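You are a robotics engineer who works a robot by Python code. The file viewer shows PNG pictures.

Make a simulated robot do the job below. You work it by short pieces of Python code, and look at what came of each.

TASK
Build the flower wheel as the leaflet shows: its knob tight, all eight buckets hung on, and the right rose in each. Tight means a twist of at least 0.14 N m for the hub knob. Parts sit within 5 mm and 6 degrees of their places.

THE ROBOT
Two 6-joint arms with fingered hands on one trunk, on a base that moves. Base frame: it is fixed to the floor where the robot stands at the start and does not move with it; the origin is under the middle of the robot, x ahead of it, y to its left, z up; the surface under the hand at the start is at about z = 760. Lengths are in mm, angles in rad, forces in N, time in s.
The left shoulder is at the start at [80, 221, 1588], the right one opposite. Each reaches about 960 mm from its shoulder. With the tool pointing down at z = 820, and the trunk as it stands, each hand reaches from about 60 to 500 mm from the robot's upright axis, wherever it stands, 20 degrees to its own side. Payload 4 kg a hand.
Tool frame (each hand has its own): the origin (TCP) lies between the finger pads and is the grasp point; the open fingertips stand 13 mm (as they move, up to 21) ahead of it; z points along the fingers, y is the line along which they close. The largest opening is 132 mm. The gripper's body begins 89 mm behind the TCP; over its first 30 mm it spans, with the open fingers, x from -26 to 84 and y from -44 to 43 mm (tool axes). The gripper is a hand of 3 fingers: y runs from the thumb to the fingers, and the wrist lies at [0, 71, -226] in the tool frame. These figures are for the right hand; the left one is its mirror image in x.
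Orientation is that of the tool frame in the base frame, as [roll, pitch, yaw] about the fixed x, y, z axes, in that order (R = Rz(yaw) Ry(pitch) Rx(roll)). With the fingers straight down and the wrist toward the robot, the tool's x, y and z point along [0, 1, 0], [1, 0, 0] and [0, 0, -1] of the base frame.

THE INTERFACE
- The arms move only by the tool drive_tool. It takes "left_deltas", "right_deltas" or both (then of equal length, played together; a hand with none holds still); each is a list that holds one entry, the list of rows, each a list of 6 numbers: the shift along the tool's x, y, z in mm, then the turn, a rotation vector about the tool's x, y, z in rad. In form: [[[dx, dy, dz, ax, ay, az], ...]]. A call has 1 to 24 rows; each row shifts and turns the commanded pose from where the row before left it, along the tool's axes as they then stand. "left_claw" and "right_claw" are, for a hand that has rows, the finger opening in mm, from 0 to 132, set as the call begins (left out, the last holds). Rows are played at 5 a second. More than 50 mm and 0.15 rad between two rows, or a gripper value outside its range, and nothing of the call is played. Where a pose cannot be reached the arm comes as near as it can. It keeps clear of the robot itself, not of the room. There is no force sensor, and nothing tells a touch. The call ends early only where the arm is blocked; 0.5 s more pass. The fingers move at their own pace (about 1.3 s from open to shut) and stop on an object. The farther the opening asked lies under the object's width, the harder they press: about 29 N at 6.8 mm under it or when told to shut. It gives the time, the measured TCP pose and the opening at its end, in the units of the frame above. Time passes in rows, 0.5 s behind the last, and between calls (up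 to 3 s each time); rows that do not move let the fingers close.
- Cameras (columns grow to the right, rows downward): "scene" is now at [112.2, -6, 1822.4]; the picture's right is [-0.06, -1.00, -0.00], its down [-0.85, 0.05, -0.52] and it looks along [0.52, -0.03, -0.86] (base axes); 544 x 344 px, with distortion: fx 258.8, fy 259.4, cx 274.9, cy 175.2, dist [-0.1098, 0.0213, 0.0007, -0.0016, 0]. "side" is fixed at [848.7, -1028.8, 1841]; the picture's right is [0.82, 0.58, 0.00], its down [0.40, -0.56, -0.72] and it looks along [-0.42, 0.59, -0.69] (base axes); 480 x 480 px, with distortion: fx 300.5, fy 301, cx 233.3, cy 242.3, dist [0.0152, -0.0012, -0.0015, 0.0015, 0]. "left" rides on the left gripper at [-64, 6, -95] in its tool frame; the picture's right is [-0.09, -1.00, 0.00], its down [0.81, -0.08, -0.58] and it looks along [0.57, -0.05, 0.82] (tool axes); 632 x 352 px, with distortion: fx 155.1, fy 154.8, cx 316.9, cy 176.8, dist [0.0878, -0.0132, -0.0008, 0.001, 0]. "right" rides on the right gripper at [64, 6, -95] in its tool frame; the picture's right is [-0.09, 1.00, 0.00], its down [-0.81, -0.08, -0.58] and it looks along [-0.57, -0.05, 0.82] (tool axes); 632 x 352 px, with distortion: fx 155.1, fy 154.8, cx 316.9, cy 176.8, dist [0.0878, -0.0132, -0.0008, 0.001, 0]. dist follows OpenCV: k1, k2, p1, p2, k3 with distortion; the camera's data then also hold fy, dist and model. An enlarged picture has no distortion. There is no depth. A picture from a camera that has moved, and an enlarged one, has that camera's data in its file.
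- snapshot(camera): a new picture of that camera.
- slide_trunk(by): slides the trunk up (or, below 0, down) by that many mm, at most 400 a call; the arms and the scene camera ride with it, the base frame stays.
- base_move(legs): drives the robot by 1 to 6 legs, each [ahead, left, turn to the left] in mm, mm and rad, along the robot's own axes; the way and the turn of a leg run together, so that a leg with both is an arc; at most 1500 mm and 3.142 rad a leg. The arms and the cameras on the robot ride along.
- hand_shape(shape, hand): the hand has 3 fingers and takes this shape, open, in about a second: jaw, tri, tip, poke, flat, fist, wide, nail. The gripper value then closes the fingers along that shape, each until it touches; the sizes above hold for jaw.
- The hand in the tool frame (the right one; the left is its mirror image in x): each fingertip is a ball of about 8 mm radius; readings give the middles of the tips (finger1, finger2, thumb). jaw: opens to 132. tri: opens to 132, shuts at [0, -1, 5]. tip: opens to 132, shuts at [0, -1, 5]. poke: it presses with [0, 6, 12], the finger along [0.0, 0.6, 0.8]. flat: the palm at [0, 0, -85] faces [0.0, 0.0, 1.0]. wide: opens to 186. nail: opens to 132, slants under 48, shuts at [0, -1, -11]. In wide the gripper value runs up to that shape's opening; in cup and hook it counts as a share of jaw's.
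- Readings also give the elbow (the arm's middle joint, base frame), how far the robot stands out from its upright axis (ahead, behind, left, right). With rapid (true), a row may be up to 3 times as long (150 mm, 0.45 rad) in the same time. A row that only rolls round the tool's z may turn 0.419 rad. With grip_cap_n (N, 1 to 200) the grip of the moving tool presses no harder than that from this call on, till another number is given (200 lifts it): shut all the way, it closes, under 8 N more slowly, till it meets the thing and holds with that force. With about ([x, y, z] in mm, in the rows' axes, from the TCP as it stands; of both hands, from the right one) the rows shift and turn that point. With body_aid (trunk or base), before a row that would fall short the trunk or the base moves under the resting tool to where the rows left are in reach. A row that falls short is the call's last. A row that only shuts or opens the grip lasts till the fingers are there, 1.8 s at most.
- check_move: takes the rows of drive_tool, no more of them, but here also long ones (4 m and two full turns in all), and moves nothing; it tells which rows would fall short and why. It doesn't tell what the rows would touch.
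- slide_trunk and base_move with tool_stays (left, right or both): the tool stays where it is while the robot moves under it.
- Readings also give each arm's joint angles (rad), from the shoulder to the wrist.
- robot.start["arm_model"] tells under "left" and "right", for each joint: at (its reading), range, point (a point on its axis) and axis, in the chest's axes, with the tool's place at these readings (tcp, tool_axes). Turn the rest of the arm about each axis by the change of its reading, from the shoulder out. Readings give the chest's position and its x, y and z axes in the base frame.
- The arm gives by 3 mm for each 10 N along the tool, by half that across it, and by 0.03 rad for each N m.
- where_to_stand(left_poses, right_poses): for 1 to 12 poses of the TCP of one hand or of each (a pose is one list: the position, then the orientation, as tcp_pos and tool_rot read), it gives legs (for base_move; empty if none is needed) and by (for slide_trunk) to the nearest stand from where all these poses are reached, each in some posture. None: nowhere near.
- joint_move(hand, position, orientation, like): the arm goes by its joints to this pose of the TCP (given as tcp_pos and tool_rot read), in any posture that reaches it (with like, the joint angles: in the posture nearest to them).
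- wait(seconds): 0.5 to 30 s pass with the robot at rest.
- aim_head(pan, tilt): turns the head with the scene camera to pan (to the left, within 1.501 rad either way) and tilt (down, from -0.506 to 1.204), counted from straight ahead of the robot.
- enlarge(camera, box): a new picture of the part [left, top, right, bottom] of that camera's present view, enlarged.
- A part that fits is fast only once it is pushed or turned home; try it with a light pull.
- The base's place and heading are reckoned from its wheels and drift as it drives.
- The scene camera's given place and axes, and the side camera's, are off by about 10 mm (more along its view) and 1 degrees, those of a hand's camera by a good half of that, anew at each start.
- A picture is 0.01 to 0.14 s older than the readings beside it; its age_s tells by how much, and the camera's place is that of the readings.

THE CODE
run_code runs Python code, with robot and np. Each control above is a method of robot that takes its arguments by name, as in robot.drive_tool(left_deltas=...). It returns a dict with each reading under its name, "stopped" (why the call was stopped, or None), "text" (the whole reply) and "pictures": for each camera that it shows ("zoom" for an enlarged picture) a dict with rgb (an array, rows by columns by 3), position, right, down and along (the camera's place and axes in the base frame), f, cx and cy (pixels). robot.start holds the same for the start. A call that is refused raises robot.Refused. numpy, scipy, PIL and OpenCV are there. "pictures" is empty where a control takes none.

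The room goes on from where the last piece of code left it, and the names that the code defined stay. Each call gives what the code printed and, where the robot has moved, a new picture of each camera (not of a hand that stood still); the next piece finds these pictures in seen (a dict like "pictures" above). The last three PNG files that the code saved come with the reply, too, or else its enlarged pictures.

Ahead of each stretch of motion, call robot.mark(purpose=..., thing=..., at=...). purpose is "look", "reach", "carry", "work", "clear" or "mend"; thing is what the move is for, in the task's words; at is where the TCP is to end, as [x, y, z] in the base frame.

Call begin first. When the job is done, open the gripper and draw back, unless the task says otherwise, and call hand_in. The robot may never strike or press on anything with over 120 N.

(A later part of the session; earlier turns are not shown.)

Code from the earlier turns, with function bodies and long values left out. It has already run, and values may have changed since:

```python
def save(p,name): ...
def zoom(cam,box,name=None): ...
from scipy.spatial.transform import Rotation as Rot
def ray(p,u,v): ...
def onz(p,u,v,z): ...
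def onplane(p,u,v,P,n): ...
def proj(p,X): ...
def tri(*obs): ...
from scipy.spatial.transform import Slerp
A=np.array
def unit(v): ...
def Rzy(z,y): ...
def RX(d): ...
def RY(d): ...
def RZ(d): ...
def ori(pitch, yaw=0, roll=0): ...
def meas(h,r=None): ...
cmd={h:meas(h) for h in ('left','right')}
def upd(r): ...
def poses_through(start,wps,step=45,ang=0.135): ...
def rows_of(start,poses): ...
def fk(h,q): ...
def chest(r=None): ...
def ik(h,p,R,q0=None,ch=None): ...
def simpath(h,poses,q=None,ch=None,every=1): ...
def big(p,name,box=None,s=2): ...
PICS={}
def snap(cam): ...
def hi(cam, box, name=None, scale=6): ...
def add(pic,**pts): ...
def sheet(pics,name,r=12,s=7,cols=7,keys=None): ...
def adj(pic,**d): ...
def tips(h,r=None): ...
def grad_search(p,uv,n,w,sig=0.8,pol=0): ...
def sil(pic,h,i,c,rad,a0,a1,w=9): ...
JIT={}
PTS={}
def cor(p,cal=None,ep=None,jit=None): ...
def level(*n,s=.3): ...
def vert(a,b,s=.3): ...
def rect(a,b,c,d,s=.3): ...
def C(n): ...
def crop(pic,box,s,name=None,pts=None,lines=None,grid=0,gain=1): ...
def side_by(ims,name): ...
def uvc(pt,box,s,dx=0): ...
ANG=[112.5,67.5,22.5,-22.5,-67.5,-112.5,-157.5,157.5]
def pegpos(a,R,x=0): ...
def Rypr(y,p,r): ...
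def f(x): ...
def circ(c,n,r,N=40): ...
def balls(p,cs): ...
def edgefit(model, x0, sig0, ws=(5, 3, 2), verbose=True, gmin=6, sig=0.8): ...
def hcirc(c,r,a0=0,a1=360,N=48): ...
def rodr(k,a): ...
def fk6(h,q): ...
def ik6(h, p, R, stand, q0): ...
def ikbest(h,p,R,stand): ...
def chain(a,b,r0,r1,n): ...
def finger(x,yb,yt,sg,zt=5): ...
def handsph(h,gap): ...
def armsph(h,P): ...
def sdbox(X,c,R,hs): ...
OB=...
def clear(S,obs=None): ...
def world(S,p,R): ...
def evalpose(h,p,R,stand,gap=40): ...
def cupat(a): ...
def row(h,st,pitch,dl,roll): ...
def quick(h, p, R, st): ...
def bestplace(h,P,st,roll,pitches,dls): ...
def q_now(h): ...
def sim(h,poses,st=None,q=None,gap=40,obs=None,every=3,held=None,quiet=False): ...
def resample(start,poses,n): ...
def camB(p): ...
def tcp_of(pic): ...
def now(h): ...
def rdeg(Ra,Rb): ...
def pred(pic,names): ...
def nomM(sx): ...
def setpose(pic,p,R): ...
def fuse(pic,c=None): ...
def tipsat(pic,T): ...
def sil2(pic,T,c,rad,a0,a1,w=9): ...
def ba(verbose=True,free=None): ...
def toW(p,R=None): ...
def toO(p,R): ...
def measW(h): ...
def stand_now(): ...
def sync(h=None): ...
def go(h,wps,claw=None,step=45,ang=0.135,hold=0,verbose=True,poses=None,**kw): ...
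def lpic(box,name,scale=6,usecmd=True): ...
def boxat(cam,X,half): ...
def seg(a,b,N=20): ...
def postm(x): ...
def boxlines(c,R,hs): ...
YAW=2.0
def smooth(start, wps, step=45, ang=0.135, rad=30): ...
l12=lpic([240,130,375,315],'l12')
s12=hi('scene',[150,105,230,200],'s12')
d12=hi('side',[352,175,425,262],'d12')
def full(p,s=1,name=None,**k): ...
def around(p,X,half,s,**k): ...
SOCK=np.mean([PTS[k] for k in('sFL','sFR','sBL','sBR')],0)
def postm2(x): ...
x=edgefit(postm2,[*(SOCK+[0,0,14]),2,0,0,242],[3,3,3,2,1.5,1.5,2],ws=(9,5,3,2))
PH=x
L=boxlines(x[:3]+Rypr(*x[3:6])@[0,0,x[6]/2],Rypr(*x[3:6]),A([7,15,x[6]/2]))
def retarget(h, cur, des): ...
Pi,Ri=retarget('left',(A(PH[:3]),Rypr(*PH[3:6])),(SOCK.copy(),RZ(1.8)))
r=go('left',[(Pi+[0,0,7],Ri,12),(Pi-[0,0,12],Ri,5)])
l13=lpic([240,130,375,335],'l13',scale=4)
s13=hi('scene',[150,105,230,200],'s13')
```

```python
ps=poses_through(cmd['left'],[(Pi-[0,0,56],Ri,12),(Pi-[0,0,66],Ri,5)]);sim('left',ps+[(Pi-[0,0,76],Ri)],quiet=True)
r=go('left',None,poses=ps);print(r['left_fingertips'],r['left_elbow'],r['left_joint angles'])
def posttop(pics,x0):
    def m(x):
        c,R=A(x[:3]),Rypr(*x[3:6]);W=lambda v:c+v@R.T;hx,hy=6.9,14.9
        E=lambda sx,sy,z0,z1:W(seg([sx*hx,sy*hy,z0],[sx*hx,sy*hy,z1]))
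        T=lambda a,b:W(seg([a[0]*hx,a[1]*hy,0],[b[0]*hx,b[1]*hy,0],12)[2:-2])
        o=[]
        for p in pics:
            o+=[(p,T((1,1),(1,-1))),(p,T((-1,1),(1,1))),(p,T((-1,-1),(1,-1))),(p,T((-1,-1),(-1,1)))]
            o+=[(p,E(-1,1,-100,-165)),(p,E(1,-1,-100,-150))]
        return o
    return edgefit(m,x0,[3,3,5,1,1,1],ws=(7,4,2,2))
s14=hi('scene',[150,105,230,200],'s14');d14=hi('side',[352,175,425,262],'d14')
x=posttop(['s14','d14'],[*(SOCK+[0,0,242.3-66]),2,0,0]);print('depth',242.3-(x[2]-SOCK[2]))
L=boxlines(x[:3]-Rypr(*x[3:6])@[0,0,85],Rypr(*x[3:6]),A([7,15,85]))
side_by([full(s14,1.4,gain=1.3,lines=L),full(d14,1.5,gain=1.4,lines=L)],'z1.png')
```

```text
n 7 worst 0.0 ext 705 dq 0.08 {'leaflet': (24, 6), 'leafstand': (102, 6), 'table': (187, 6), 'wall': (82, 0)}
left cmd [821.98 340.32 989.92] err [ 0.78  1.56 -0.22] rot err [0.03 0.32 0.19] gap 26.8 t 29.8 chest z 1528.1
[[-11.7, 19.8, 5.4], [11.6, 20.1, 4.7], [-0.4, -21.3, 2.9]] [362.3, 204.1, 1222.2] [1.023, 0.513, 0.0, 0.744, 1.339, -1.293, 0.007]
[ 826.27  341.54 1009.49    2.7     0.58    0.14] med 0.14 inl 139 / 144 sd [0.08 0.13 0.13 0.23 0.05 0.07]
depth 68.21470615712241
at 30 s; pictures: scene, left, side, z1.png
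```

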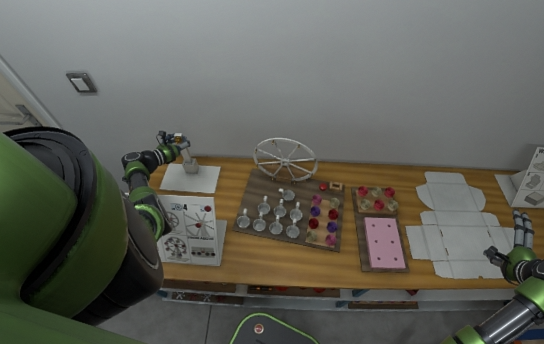

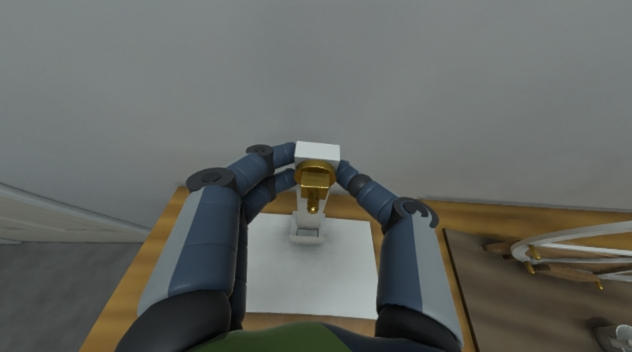

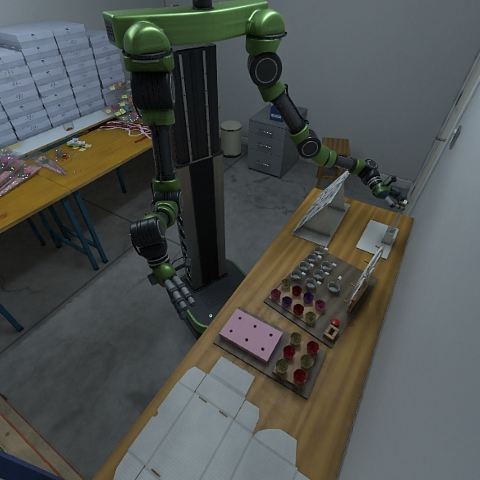

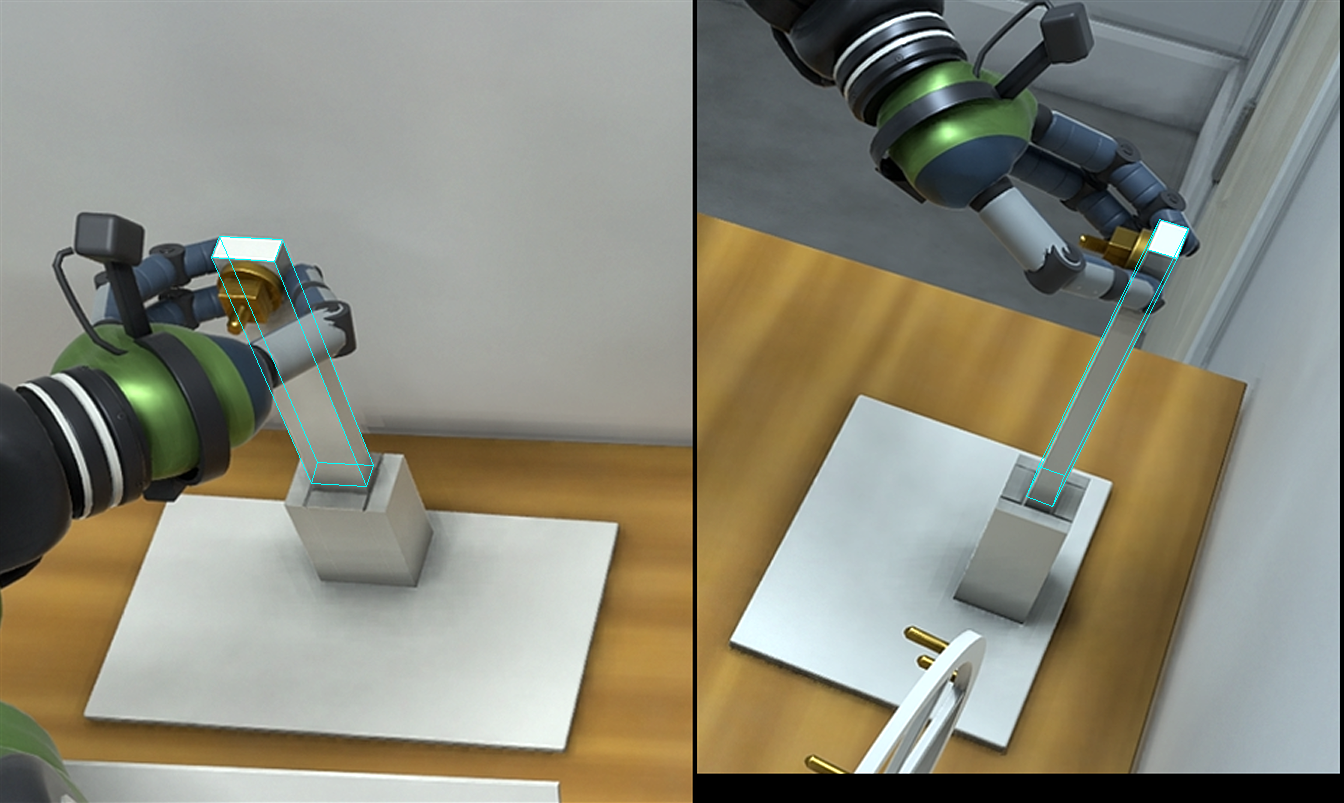

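```python
robot.mark(purpose='work',thing='post',at=(Pi-[1.5,0,74]).round(0).tolist())
r=go('left',[(Pi-[1.5,0,74.5],Ri,2.2)],hold=1);print(r['left_fingertips'])
s15=hi('scene',[150,105,230,200],'s15');d15=hi('side',[352,175,425,262],'d15')
x=posttop(['s15','d15'],[*(SOCK+[0,0,242.3-70]),2,0,0]);print('depth',242.3-(x[2]-SOCK[2]))
l15=lpic([240,130,375,335],'l15',scale=4,usecmd=False);side_by([full(l13,1),full(l15,1)],'z0.png')
```

```text
left cmd [820.48 340.32 981.42] err [-0.02  1.88  4.78] rot err [ 0.29 -0.08  0.03] gap 26.8 t 31.1 chest z 1527.8
[[-11.7, 19.8, 5.4], [11.6, 20.1, 4.7], [-0.4, -21.3, 2.9]]
[ 824.86  341.94 1005.86    2.21    0.21   -0.  ] med 0.14 inl 134 / 144 sd [0.08 0.13 0.13 0.23 0.05 0.07]
depth 71.85301469572056
at 31 s; pictures: scene, left, side, z0.png
```

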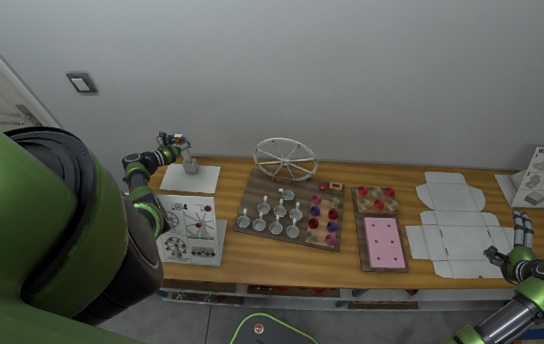

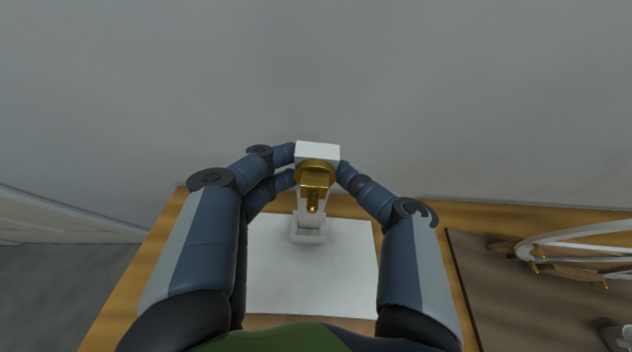

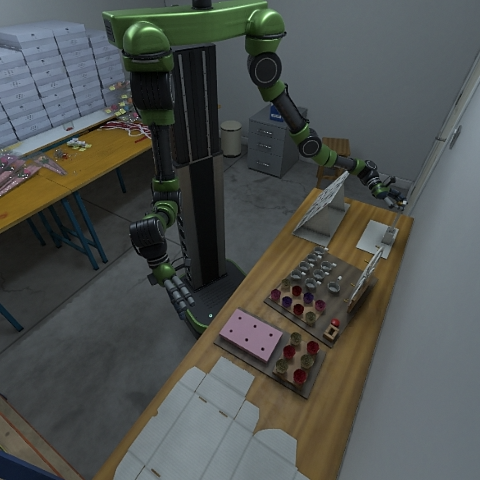

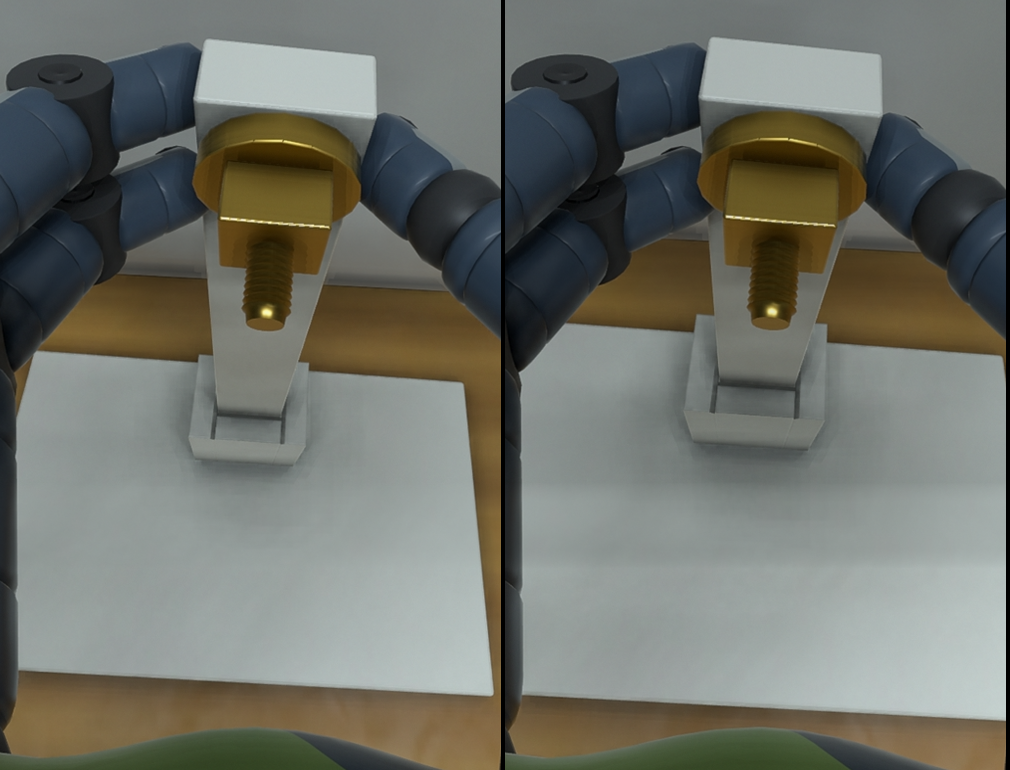

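```python
robot.mark(purpose='work',thing='post',at=(Pi-[1.5,0,67]).round(0).tolist())
r=go('left',[(Pi-[1.5,0,67.2],Ri,3.7)],hold=1);print(r['left_fingertips'])
s16=hi('scene',[150,105,230,200],'s16');d16=hi('side',[352,175,425,262],'d16')
x=posttop(['s16','d16'],[*(SOCK+[0,0,242.3-70]),2,0,0]);print('depth',242.3-(x[2]-SOCK[2]))
def platefit(pics):
    def m(x):
        P=[PTS[k] for k in('plFL','plFR','plBR','plBL')];c=np.mean(P,0);R=Rypr(*x[3:6]);P=[c+x[:3]+R@(p-c) for p in P];o=[]
        for p in pics: o+=[(p,seg(P[0],P[1],40)[3:-3]),(p,seg(P[1],P[2])[2:-2]),(p,seg(P[2],P[3],40)[2:10]),(p,seg(P[3],P[0])[6:-2])]
        return o
    return edgefit(m,np.zeros(6),[3,3,3,1,1,1],ws=(3,2))
platefit(['s12','d12']);platefit(['s15','d15']);platefit(['s16','d16'])
l16=lpic([240,130,375,335],'l16',scale=4,usecmd=False);side_by([full(l15,1),full(l16,1)],'z0.png')
```

```text
left cmd [820.48 340.32 988.72] err [-1.02  2.58 -0.12] rot err [0.14 0.32 0.12] gap 26.5 t 32.3 chest z 1528.1
[[-11.8, 19.1, 4.6], [11.6, 20.1, 4.7], [-0.4, -21.3, 2.9]]
[ 824.18  341.98 1007.22    2.57    0.01    0.  ] med 0.12 inl 134 / 144 sd [0.08 0.13 0.13 0.23 0.05 0.07]
depth 70.48788653867706
[-0.1   0.72 -0.44 -0.01 -0.13  0.14] med 0.16 inl 137 / 140 sd [0.06 0.12 0.16 0.05 0.13 0.05]
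[-0.09  0.87 -0.49  0.01 -0.11  0.13] med 0.19 inl 137 / 140 sd [0.06 0.12 0.18 0.05 0.14 0.05]
[-0.12  0.87 -0.57 -0.   -0.16  0.14] med 0.18 inl 137 / 140 sd [0.06 0.12 0.17 0.05 0.13 0.05]
at 32 s; pictures: scene, side, z0.png
```

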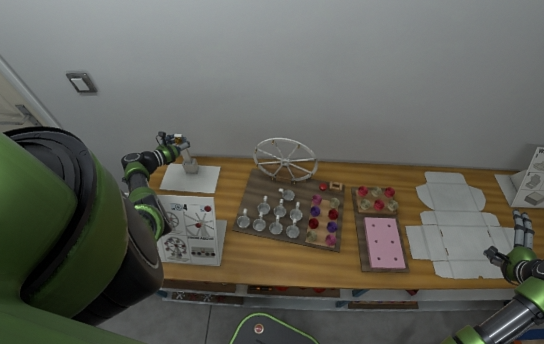

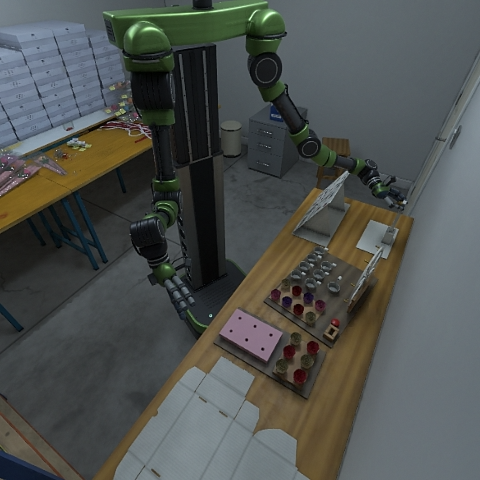

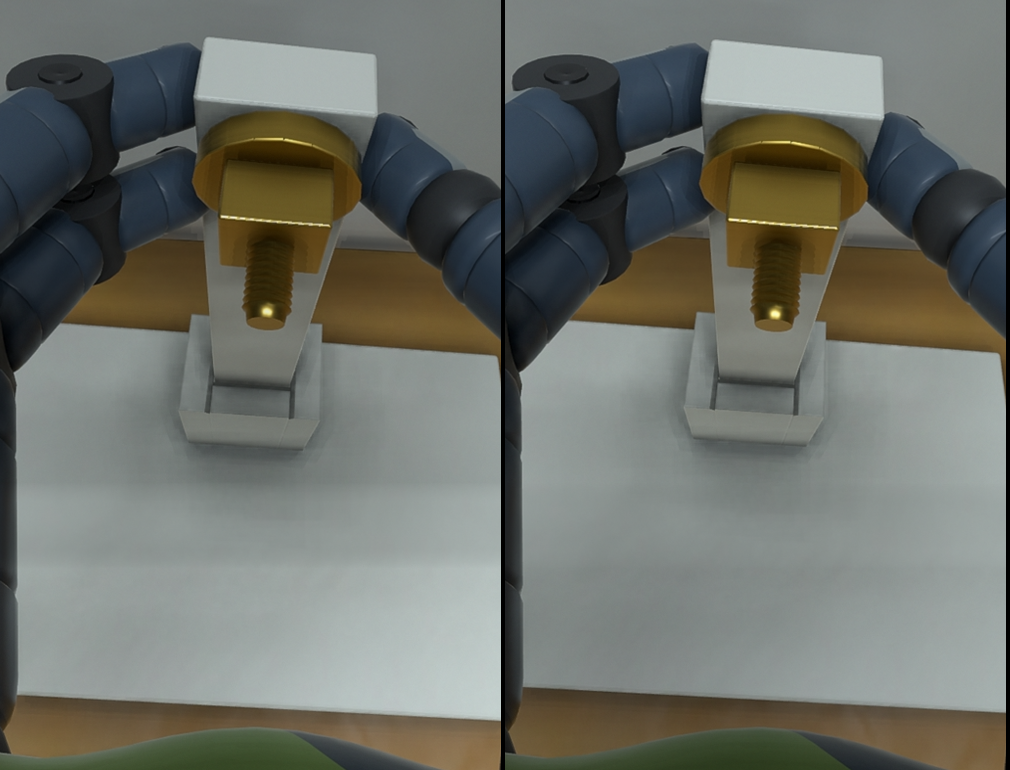

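```python
r=go('left',[(Pi-[1.5,0,64.7],Ri,3.7)],hold=1);print(r['left_fingertips'])
s17=hi('scene',[150,105,230,200],'s17');d17=hi('side',[352,175,425,262],'d17')
x=posttop(['s17','d17'],[*(SOCK+[0,0,242.3-70]),2,0,0]);print('depth',242.3-(x[2]-SOCK[2]))
platefit(['s17','d17'])
l17=lpic([240,130,375,335],'l17',scale=4,usecmd=False);side_by([full(l16,1),full(l17,1)],'z0.png')
```

```text
left cmd [820.48 340.32 991.22] err [-0.63  1.28 -0.42] rot err [0.14 0.32 0.12] gap 26.5 t 32.9 chest z 1528.1
[[-11.8, 19.1, 4.6], [11.6, 20.1, 4.7], [-0.4, -21.3, 2.9]]
[ 823.89  341.61 1009.67    2.75   -0.07    0.1 ] med 0.13 inl 135 / 144 sd [0.08 0.13 0.13 0.22 0.05 0.07]
depth 68.04100728718873
[-0.12  0.91 -0.58  0.   -0.14  0.13] med 0.17 inl 137 / 140 sd [0.06 0.12 0.17 0.05 0.14 0.05]
at 33 s; pictures: scene, side, z0.png
```

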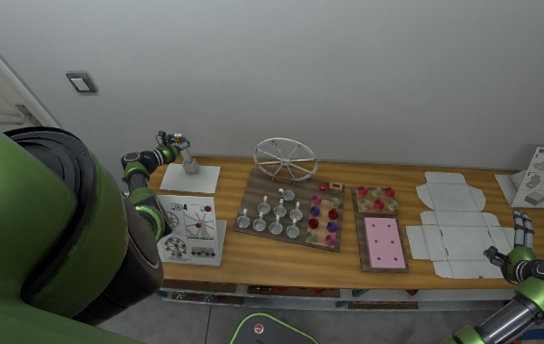

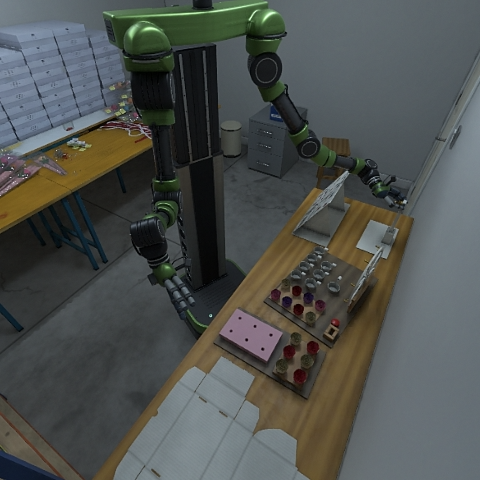

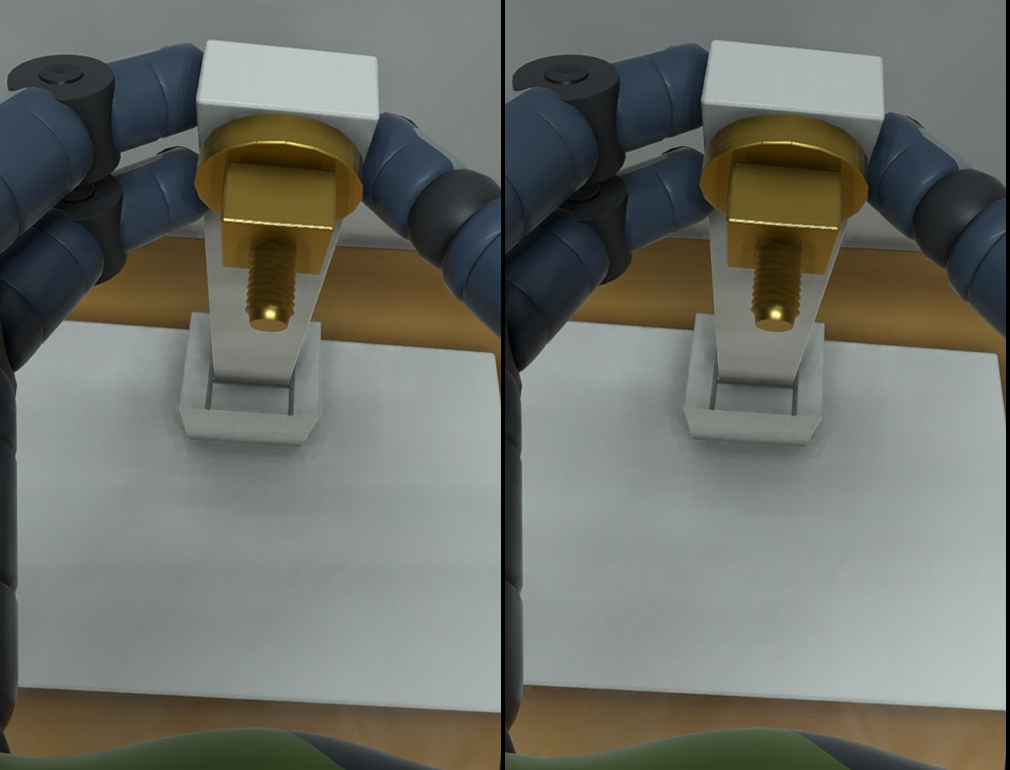

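```python
robot.mark(purpose='work',thing='post',at=(Pi-[1.2,0,77]).round(0).tolist())
r=go('left',[(Pi-[1.2,0,70],Ri,6),(Pi-[1.2,0,78.5],Ri,3)],hold=2);print(r['left_fingertips'])
s18=hi('scene',[150,105,230,200],'s18');d18=hi('side',[352,175,425,262],'d18')
x=posttop(['s18','d18'],[*(SOCK+[0,0,242.3-72]),2,0,0]);print('top',x[2])
l18=lpic([240,130,375,335],'l18',scale=4,usecmd=False);side_by([full(l17,1),full(l18,1)],'z0.png')
```

```text
left cmd [820.78 340.32 977.42] err [0.98 2.87 8.08] rot err [ 0.34 -0.48 -0.09] gap 26.7 t 34.1 chest z 1526.8
[[-12.2, 19.4, 5.0], [11.6, 20.1, 4.7], [-0.4, -21.3, 2.9]]
[ 825.36  342.49 1005.84    2.66    0.33   -0.13] med 0.14 inl 134 / 144 sd [0.08 0.13 0.13 0.23 0.05 0.07]
top 1005.8390998747194
at 34 s; pictures: scene, left, side, z0.png
```

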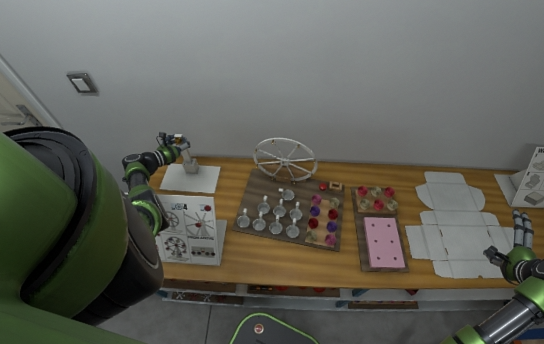

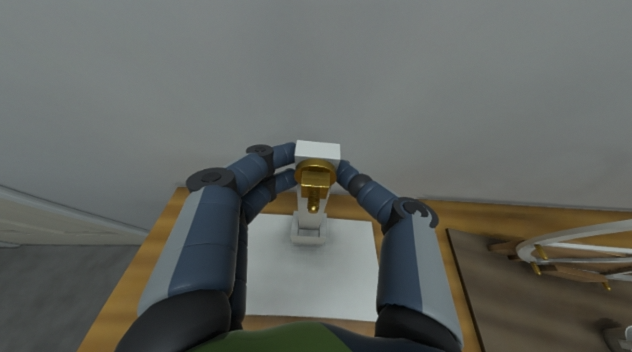

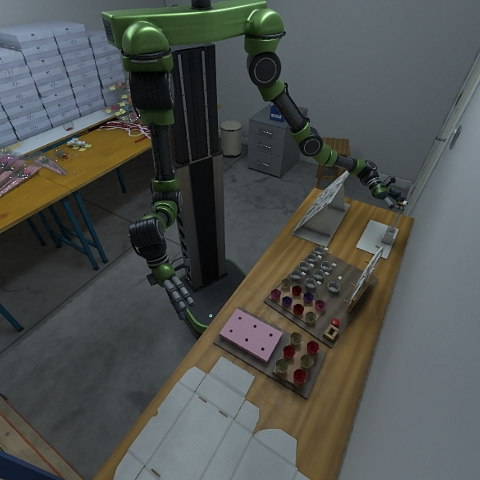

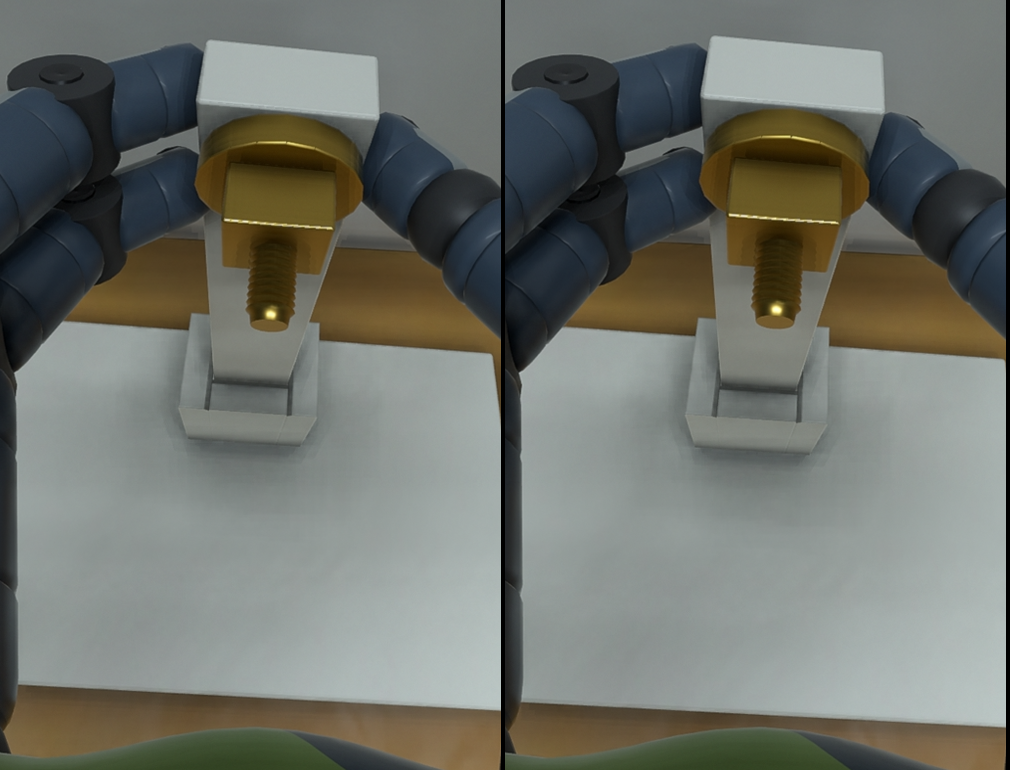

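```python
r=go('left',[(Pi-[1.2,0,67.2],Ri,4)],hold=1);print(r['left_fingertips'])
s19=hi('scene',[150,105,230,200],'s19');d19=hi('side',[352,175,425,262],'d19')
x=posttop(['s19','d19'],[*(SOCK+[0,0,242.3-71]),2,0,0]);print('top',x[2]);platefit(['s19','d19'])
```

```text
left cmd [820.78 340.32 988.72] err [ 0.18  1.97 -1.82] rot err [ 0.05  0.03 -0.09] gap 26.6 t 35.5 chest z 1527.2
[[-12.2, 18.5, 4.9], [11.6, 20.1, 4.7], [-0.4, -21.3, 2.9]]
[ 825.88  341.97 1007.63    2.7     0.48    0.03] med 0.15 inl 135 / 144 sd [0.08 0.13 0.13 0.23 0.05 0.07]
top 1007.6298318080818
[-0.09  0.9  -0.54  0.01 -0.07  0.14] med 0.21 inl 137 / 140 sd [0.06 0.13 0.19 0.05 0.15 0.05]
at 35 s; pictures: scene, side, 292_zoom.png, 293_zoom.png, 294_zoom.png
```

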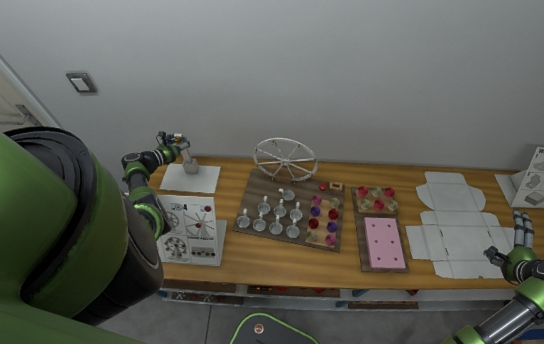

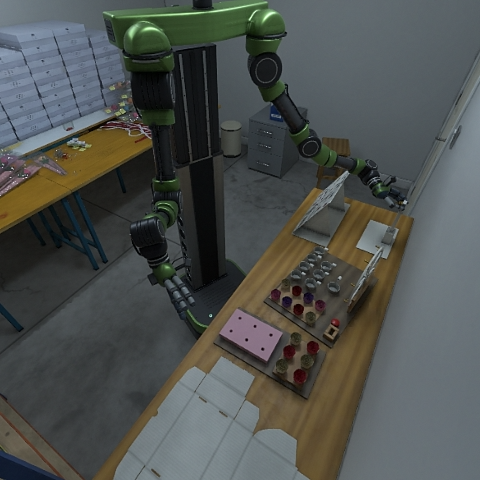

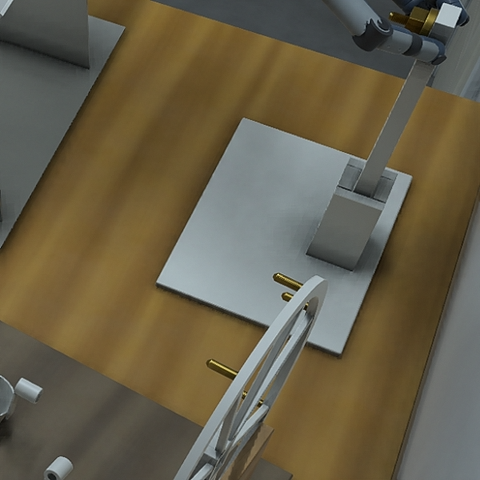

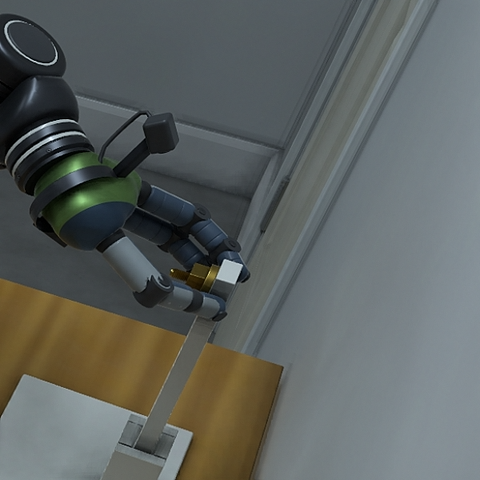

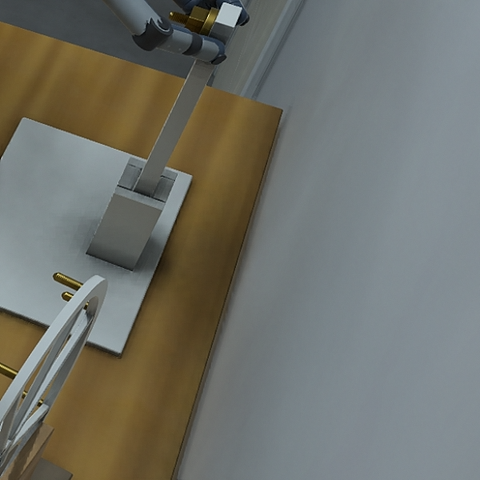

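```python
s20=hi('scene',[245,130,325,195],'s20');d20=hi('side',[335,238,395,325],'d20')
def arc(R,x,a0,a1,N=30): return A([pegpos(a,R,x) for a in np.linspace(a0,a1,N)])
def wheelm(x):
    c,R=A(x[:3]),Rypr(*x[3:6]);W=lambda v:c+v@R.T;Ro,Ri,hx=x[6:9];o=[]
    o+=[('l7',W(arc(Ro,hx,35,150))),('l7',W(arc(Ro,-hx,35,150))),('l7',W(arc(Ri,-hx,75,105,10))),('l7',W(arc(Ri,-hx,120,150,10))),('l7',W(arc(Ro,-hx,170,235,15)))]
    for p in('s20','s1'): o+=[(p,W(arc(Ro,hx,30,150))),(p,W(arc(Ro,-hx,30,150))),(p,W(arc(Ro,-hx,175,235,15))),(p,W(arc(Ro,-hx,-55,-10,15)))]
    o+=[('l6',W(arc(Ro,hx,100,170))),('l6',W(arc(Ro,-hx,100,170))),('l6',W(arc(Ro,-hx,-60,10)))]
    o+=[('d20',W(arc(Ro,-hx,0,80))),('d20',W(arc(Ro,hx,0,80)))]
    return o
x=edgefit(wheelm,[818,-93,903,-5.7,0,0,136,124,3],[3,3,3,1,1,.001,2,2,1],ws=(6,4,2,2));WH=x
c,R=x[:3],Rypr(*x[3:6]);W=lambda v:c+A(v)@R.T
L=[W(arc(x[6],x[8],0,360,90)),W(arc(x[6],-x[8],0,360,90)),W(arc(x[7],-x[8],0,360,90))]+[W([pegpos(a,130,-3),pegpos(a,130,-21)]) for a in ANG]+boxlines(c,R,A([6,17,17]))
crop('l7',(60,20,860,460),1.5,'z0.png',lines=L);crop('l6',(110,20,828,310),1.7,'z1.png');side_by([full(s20,1.6,gain=1.2),full(d20,1.6,gain=1.6)],'z2.png')
```

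```text
[820.64 -94.09 902.99  -5.74  -0.14  -0.   136.17 124.06   3.07] med 0.3 inl 331 / 425 sd [0.06 0.05 0.1  0.02 0.03 0.   0.07 0.09 0.03]
at 35 s; pictures: z0.png, z1.png, z2.png
```

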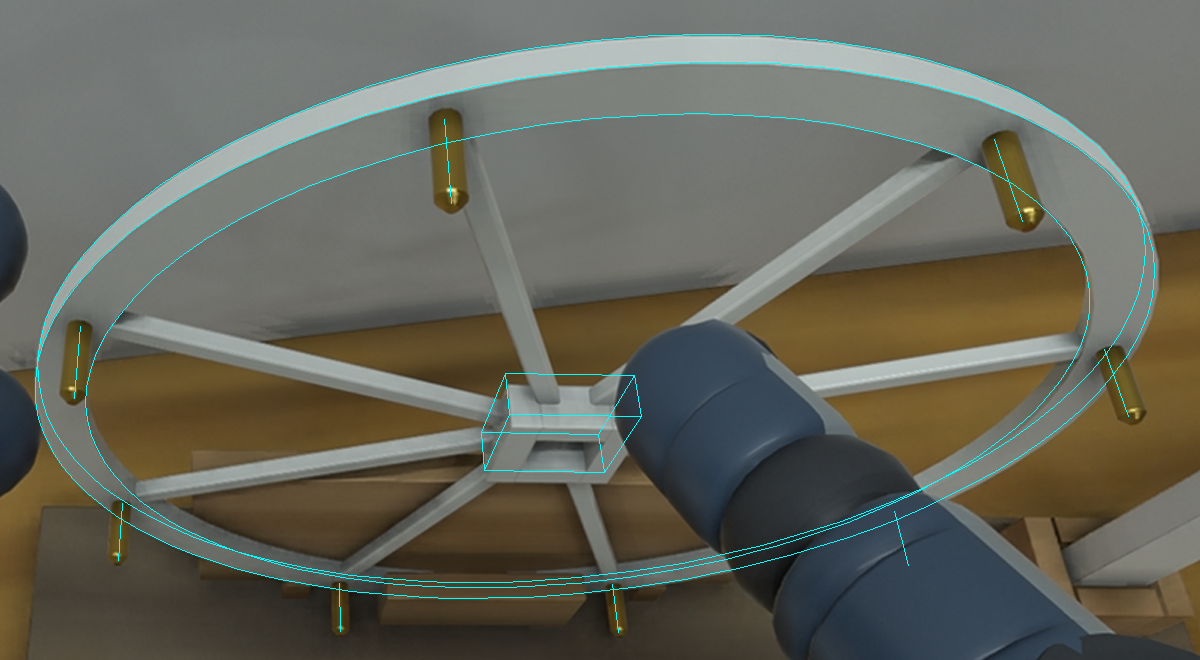

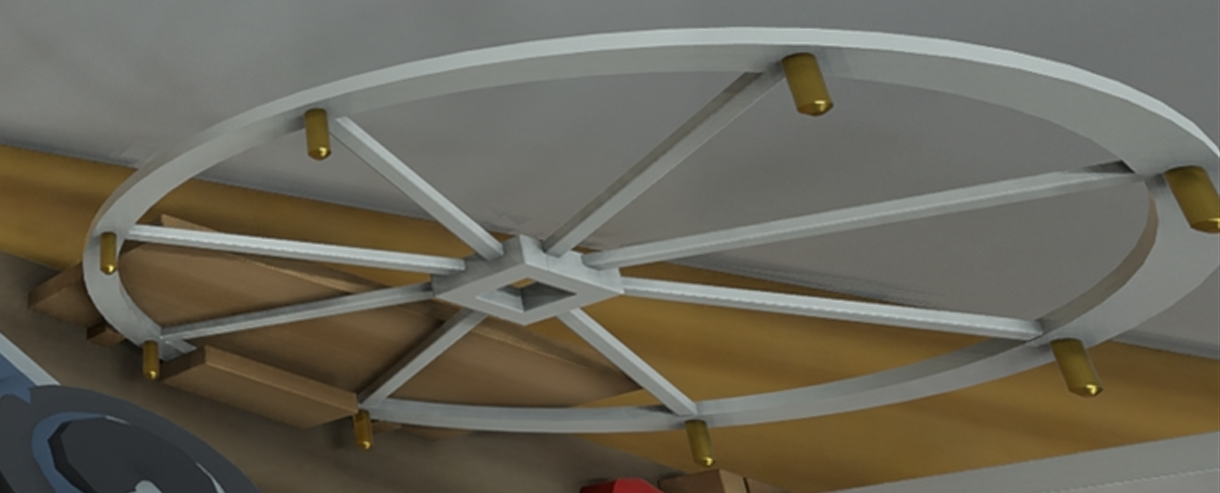

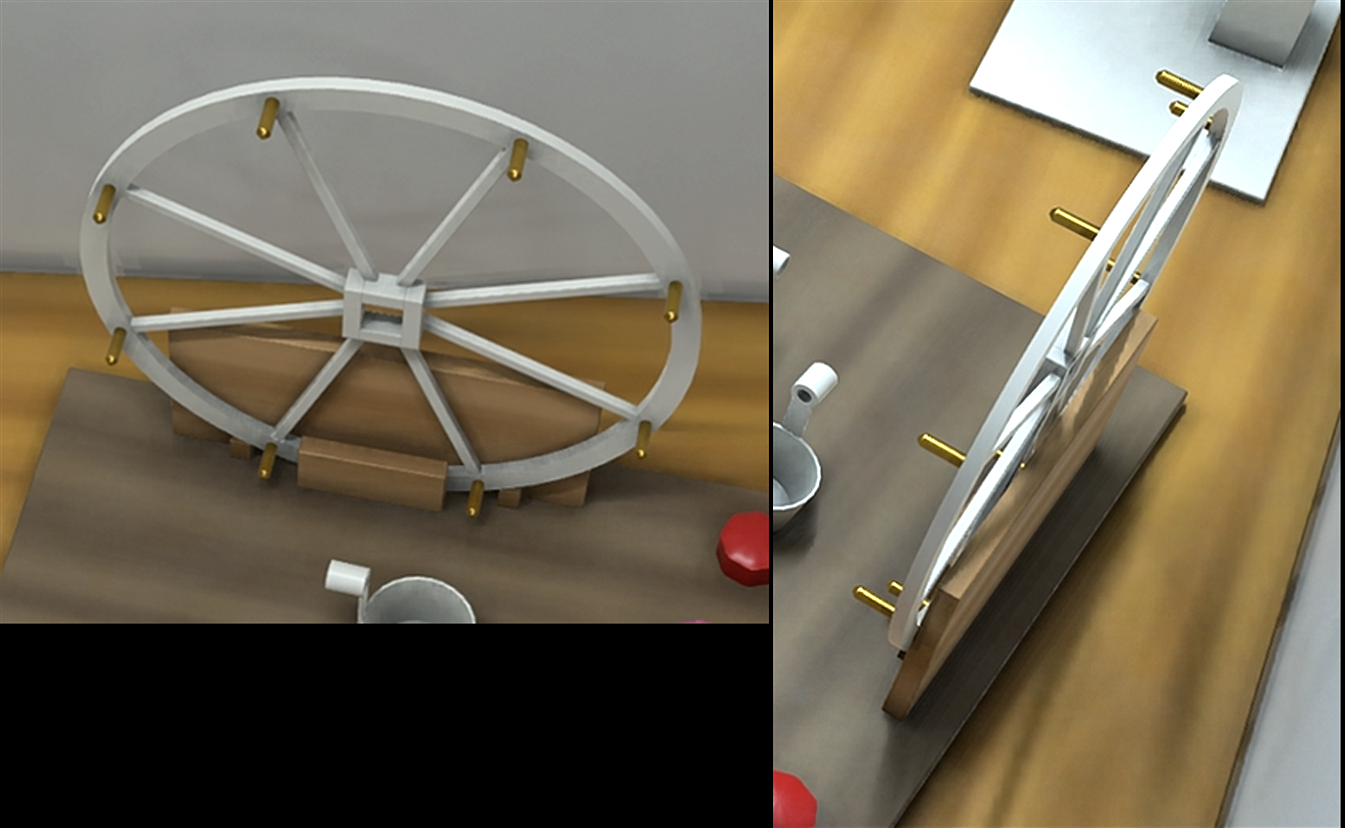

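```python
Rw=RZ(-5.74);cw=A(WH[:3])
c7=C('l7');B=(60,20)
for n,uv in dict(frontTL=(503,426),frontBL=(484,480),frontBR=(609,484)).items():
    print(n,[ (Rw.T@(onplane(c7,*uvc(uv,B,1.5),cw+Rw@[xx,0,0],Rw[:,0])-cw)).round(1) for xx in(-8,-9)])
print('spoke',[(Rw.T@(onplane(c7,*uvc(uv,B,1.5),cw+Rw@[-2,0,0],Rw[:,0])-cw)).round(1) for uv in[(502,280),(518,280),(512,280)]])
def spoke_grasp(r,tilt):
    # tool pose in the wheel's frame
    u=pegpos(112.5,1);y=np.cross([1,0,0],u);y=y*np.sign(y[2])
    z=A([1.,0,0])*np.cos(np.radians(tilt))-u*np.sin(np.radians(tilt));R=Rzy(z,y)
    return u*r-R@[0,-.6,4.3],R
AX=A([824.6,341.8,990.6])+RZ(YAW)@[-16,0,0]
st=stand_now();print(st)
for r_,tilt in[(58,5),(65,6),(70,8),(75,5)]:
    g,G=spoke_grasp(r_,tilt)
    for dz in(0,20,55):
        s_=(st[0],st[1],st[2]+dz,st[3]);o=[]
        for P,R in[(cw+Rw@g,Rw@G),(cw+Rw@(g-[45,0,0]),Rw@G),(AX+RZ(YAW)@g,RZ(YAW)@G),(AX+RZ(YAW)@(g-[28,0,0]),RZ(YAW)@G),(AX+RZ(YAW)@(g-[45,0,0]),RZ(YAW)@G)]:
            q,e,ext,cl=evalpose('left',P,R,s_,10);o.append(f'ext{ext:.0f} c{cl:.0f} q{q[3:].round(1)}'+('X' if e>1 else ''))
        print(r_,tilt,dz,' | '.join(o))
```

```text
frontTL [array([-8. , 18.4, 14.4]), array([-9. , 18.9, 16.3])]
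frontBL [array([ -8. ,  17.1, -18.7]), array([ -9. ,  17.5, -16.5])]
frontBR [array([ -8. , -19.1, -20.3]), array([ -9. , -18.4, -18.1])]
spoke [array([-2. , 29.5, 70.4]), array([-2. , 26.1, 70.5]), array([-2. , 27.4, 70.5])]
(np.float64(50.0991950601812), np.float64(-113.34208473679847), np.float64(1527.2), np.float64(-19.77546758096049))
58 5 0 ext680 c154 q[-1.5 -0.9  0.5] | ext654 c158 q[-1.4 -0.9  0.5] | ext626 c22 q[-0.6 -0.2 -0.7] | ext608 c15 q[-0.5 -0.2 -0.8] | ext598 c14 q[-0.4 -0.2 -0.9]
58 5 20 ext695 c158 q[-1.6 -0.9  0.7] | ext670 c160 q[-1.5 -0.9  0.6] | ext640 c23 q[-0.8 -0.2 -0.5] | ext623 c15 q[-0.6 -0.2 -0.7] | ext613 c14 q[-0.5 -0.2 -0.8]
58 5 55 ext721 c167 q[-1.8 -0.9  1. ]X | ext699 c161 q[-1.6 -0.9  0.8] | ext665 c26 q[-1.5 -0.1  0.2] | ext649 c15 q[-1.2 -0.1 -0.1] | ext640 c14 q[-1.  -0.1 -0.3]
65 6 0 ext671 c153 q[-1.4 -0.9  0.5] | ext645 c156 q[-1.4 -0.9  0.4] | ext620 c31 q[-0.5 -0.3 -0.8] | ext603 c25 q[-0.3 -0.3 -1. ] | ext593 c24 q[-0.3 -0.3 -1. ]
65 6 20 ext687 c157 q[-1.5 -0.9  0.6] | ext661 c156 q[-1.5 -0.9  0.5] | ext634 c32 q[-0.6 -0.2 -0.7] | ext617 c25 q[-0.4 -0.2 -0.9] | ext607 c24 q[-0.3 -0.2 -1. ]
65 6 55 ext714 c161 q[-1.7 -0.9  0.9] | ext690 c156 q[-1.6 -0.9  0.7] | ext659 c35 q[-1.2 -0.1 -0.1] | ext643 c25 q[-0.8 -0.1 -0.5] | ext634 c24 q[-0.7 -0.1 -0.7]
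70 8 0 ext662 c152 q[-1.4 -0.9  0.4] | ext635 c151 q[-1.3 -0.9  0.3] | ext615 c42 q[-0.4 -0.3 -1. ] | ext597 c37 q[-0.2 -0.3 -1.1] | ext587 c36 q[-0.2 -0.3 -1.2]
70 8 20 ext677 c153 q[-1.4 -0.9  0.5] | ext651 c151 q[-1.4 -0.9  0.4] | ext628 c43 q[-0.4 -0.3 -0.9] | ext611 c37 q[-0.3 -0.3 -1. ] | ext601 c36 q[-0.2 -0.3 -1.1]
70 8 55 ext705 c156 q[-1.6 -0.9  0.7] | ext679 c151 q[-1.5 -0.9  0.6] | ext653 c46 q[-0.7 -0.2 -0.6] | ext636 c37 q[-0.5 -0.2 -0.8] | ext627 c36 q[-0.4 -0.2 -1. ]
75 5 0 ext666 c153 q[-1.4 -0.9  0.5] | ext640 c152 q[-1.4 -0.9  0.4] | ext617 c36 q[-0.5 -0.3 -0.8] | ext600 c31 q[-0.3 -0.3 -1. ] | ext589 c30 q[-0.3 -0.3 -1. ]
75 5 20 ext682 c155 q[-1.5 -0.9  0.6] | ext656 c152 q[-1.5 -0.9  0.5] | ext631 c37 q[-0.6 -0.2 -0.7] | ext614 c31 q[-0.4 -0.2 -0.9] | ext604 c30 q[-0.3 -0.2 -1. ]
75 5 55 ext709 c158 q[-1.7 -0.9  0.8] | ext684 c152 q[-1.6 -0.9  0.7] | ext656 c40 q[-1.1 -0.1 -0.2] | ext639 c31 q[-0.8 -0.1 -0.5] | ext630 c30 q[-0.6 -0.1 -0.7]
at 35 s; pictures: none, as the robot has not moved
```

```python
g,G=spoke_grasp(70,7);Pw,Rwg=cw+Rw@g,Rw@G
def polyd(segs):
    A_=A([s[0] for s in segs],float);B_=A([s[1] for s in segs],float);r=A([s[2] for s in segs],float);D=B_-A_;L=np.maximum((D*D).sum(1),1e-9)
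    def f(X):
        t=np.clip(np.einsum('nmk,mk->nm',X[:,None]-A_,D)/L,0,1);return (np.linalg.norm(X[:,None]-A_-t[...,None]*D,axis=2)-r).min(1)
    return f
def wheelobs(c,R):
    W=lambda v:c+R@A(v);P=arc(130,0,0,360,33)
    return polyd([(W(P[i]),W(P[i+1]),6.5) for i in range(32)]+[(W(pegpos(a,15)),W(pegpos(a,125)),2.3) for a in ANG]+[(W(pegpos(a,130)),W(pegpos(a,130,-20)),3) for a in ANG]+[(W([-3,0,0]),W([-3,0,0]),19)])
RA=RZ(YAW)
OB['post']=lambda X:np.minimum(np.minimum(sdbox(X,A([824.6,341.8,885]),RA,A([7,15,121])),sdbox(X,A([824.4,341.5,800]),RA,A([19.5,27.5,35.5]))),polyd([(AX+RA@[-21,0,0],AX,4.5),(AX+RA@[-2,0,0],AX+RA@[5,0,0],13)])(X))
OB['wheel']=wheelobs(cw,Rw)
Pseat=Pi-[1.8,0,70.3]
back=[(Pseat-Ri[:,2]*20+[0,0,4],Ri),(Pseat-Ri[:,2]*55+[0,0,10],Ri)]
p1=poses_through((Pseat,Ri),back,step=28);q=sim('left',p1,gap=56,quiet=True)
Rm=lambda t:Slerp([0,.5,1],Rot.from_matrix([Ri,ori(14,0,-10),Rwg]))(t).as_matrix()
p2=smooth(p1[-1],[([745,270,1045],Rm(.2)),([735,130,1040],Rm(.5)),([745,0,1005],Rm(.85)),(Pw-Rwg[:,2]*38,Rwg)],ang=.145)
q=sim('left',p2,q=q,gap=30,every=2)
q=sim('left',poses_through(p2[-1],[(Pw,Rwg)],step=10),q=q,gap=20,quiet=True)
```

```text
n 3 worst 0.0 ext 680 dq 0.12 {'leaflet': (25, 0), 'leafstand': (115, 0), 'table': (204, 0), 'wall': (102, 0), 'post': (13, 0), 'wheel': (248, 0)}
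0 [ 763.  321. 1024.] q [ 1.06  0.26  1.24  1.2  -1.4   0.14] e 0.0 ext 628 lf 41
2 [ 751.  287. 1038.] q [ 1.01  0.16  1.45  1.02 -1.4   0.06] e 0.0 ext 587 lf 58
4 [ 743.  248. 1044.] q [ 0.92  0.07  1.61  0.83 -1.36 -0.04] e 0.0 ext 553 lf 54
6 [ 740.  202. 1043.] q [ 0.79 -0.01  1.71  0.63 -1.27 -0.12] e 0.0 ext 528 lf 47
8 [ 737.  155. 1041.] q [ 0.65 -0.07  1.79  0.4  -1.17 -0.16] e 0.0 ext 509 lf 38
10 [ 736.  113. 1035.] q [ 0.49 -0.11  1.8   0.14 -1.06 -0.15] e 0.0 ext 505 lf 30
12 [ 739.   76. 1025.] q [ 0.33 -0.13  1.76 -0.17 -0.94 -0.08] e 0.0 ext 516 lf 34
14 [ 742.   38. 1015.] q [ 0.18 -0.12  1.68 -0.51 -0.88  0.04] e 0.0 ext 535 lf 57
16 [ 747.    0. 1004.] q [ 0.05 -0.08  1.56 -0.86 -0.88  0.16] e 0.0 ext 563 lf 87
18 [769. -41. 984.] q [-0.05  0.03  1.33 -1.19 -0.89  0.28] e 0.0 ext 612 lf 130
19 [782. -62. 973.] q [-0.08  0.1   1.18 -1.36 -0.91  0.34] e 0.0 ext 638 lf 153
n 20 worst 0.0 ext 638 dq 0.17 {'leaflet': (29, 11), 'leafstand': (117, 7), 'table': (133, 19), 'wall': (141, 0), 'post': (21, 0), 'wheel': (27, 18)}
n 4 worst 0.0 ext 665 dq 0.05 {'leaflet': (152, 1), 'leafstand': (223, 0), 'table': (129, 3), 'wall': (112, 3), 'post': (335, 0), 'wheel': (7, 3)}
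at 35 s; pictures: none, as the robot has not moved
```

```python
robot.mark(purpose='work',thing='post',at=Pseat.round(0).tolist())
go('left',[(Pseat,Ri,4)],verbose=False)
robot.mark(purpose='clear',thing='post',at=back[-1][0].round(0).tolist())
go('left',None,poses=[(Pseat,Ri)]*3+p1,claw=54)
p2=smooth(cmd['left'],[([745,270,1055],Rm(.2)),([738,130,1062],Rm(.5)),([745,0,1015],Rm(.85)),(Pw-Rwg[:,2]*36,Rwg)],ang=.145);sim('left',p2,gap=30,quiet=True)
robot.mark(purpose='reach',thing='wheel',at=Pw.round(0).tolist())
r=go('left',None,poses=p2,claw=18);print(r['left_fingertips'])
l21=lpic([130,0,500,260],'l21',scale=3);save(l21,'z0.png')
s21=hi('scene',[150,105,230,200],'s21');d21=hi('side',[352,175,425,262],'d21')
PT=posttop(['s21','d21'],[824.6,341.8,1005.9,2,0,0]);platefit(['s21','d21'])
```

```text
left cmd [ 769.35  337.88 1016.49] err [-0.11  1.98  0.81] rot err [ 0.15  0.03 -0.06] gap 53.7 t 38.7 chest z 1527.3
n 20 worst 0.0 ext 640 dq 0.18 {'leaflet': (44, 11), 'leafstand': (128, 0), 'table': (133, 19), 'wall': (141, 0), 'post': (23, 0), 'wheel': (24, 18)}
left cmd [783.65 -62.12 972.43] err [0.23 2.   1.17] rot err [ 0.24  0.04 -0.1 ] gap 17.9 t 43.9 chest z 1527.6
[[-12.2, 16.9, 5.3], [11.7, 17.3, 4.8], [0.3, -17.6, 4.0]]
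[ 824.69  342.66 1005.87    2.92    0.18   -0.16] med 0.15 inl 136 / 144 sd [0.08 0.13 0.13 0.23 0.05 0.07]
[-0.11  0.93 -0.6   0.01 -0.12  0.12] med 0.17 inl 131 / 140 sd [0.06 0.12 0.18 0.05 0.14 0.05]
at 44 s; pictures: scene, left, side, z0.png
```

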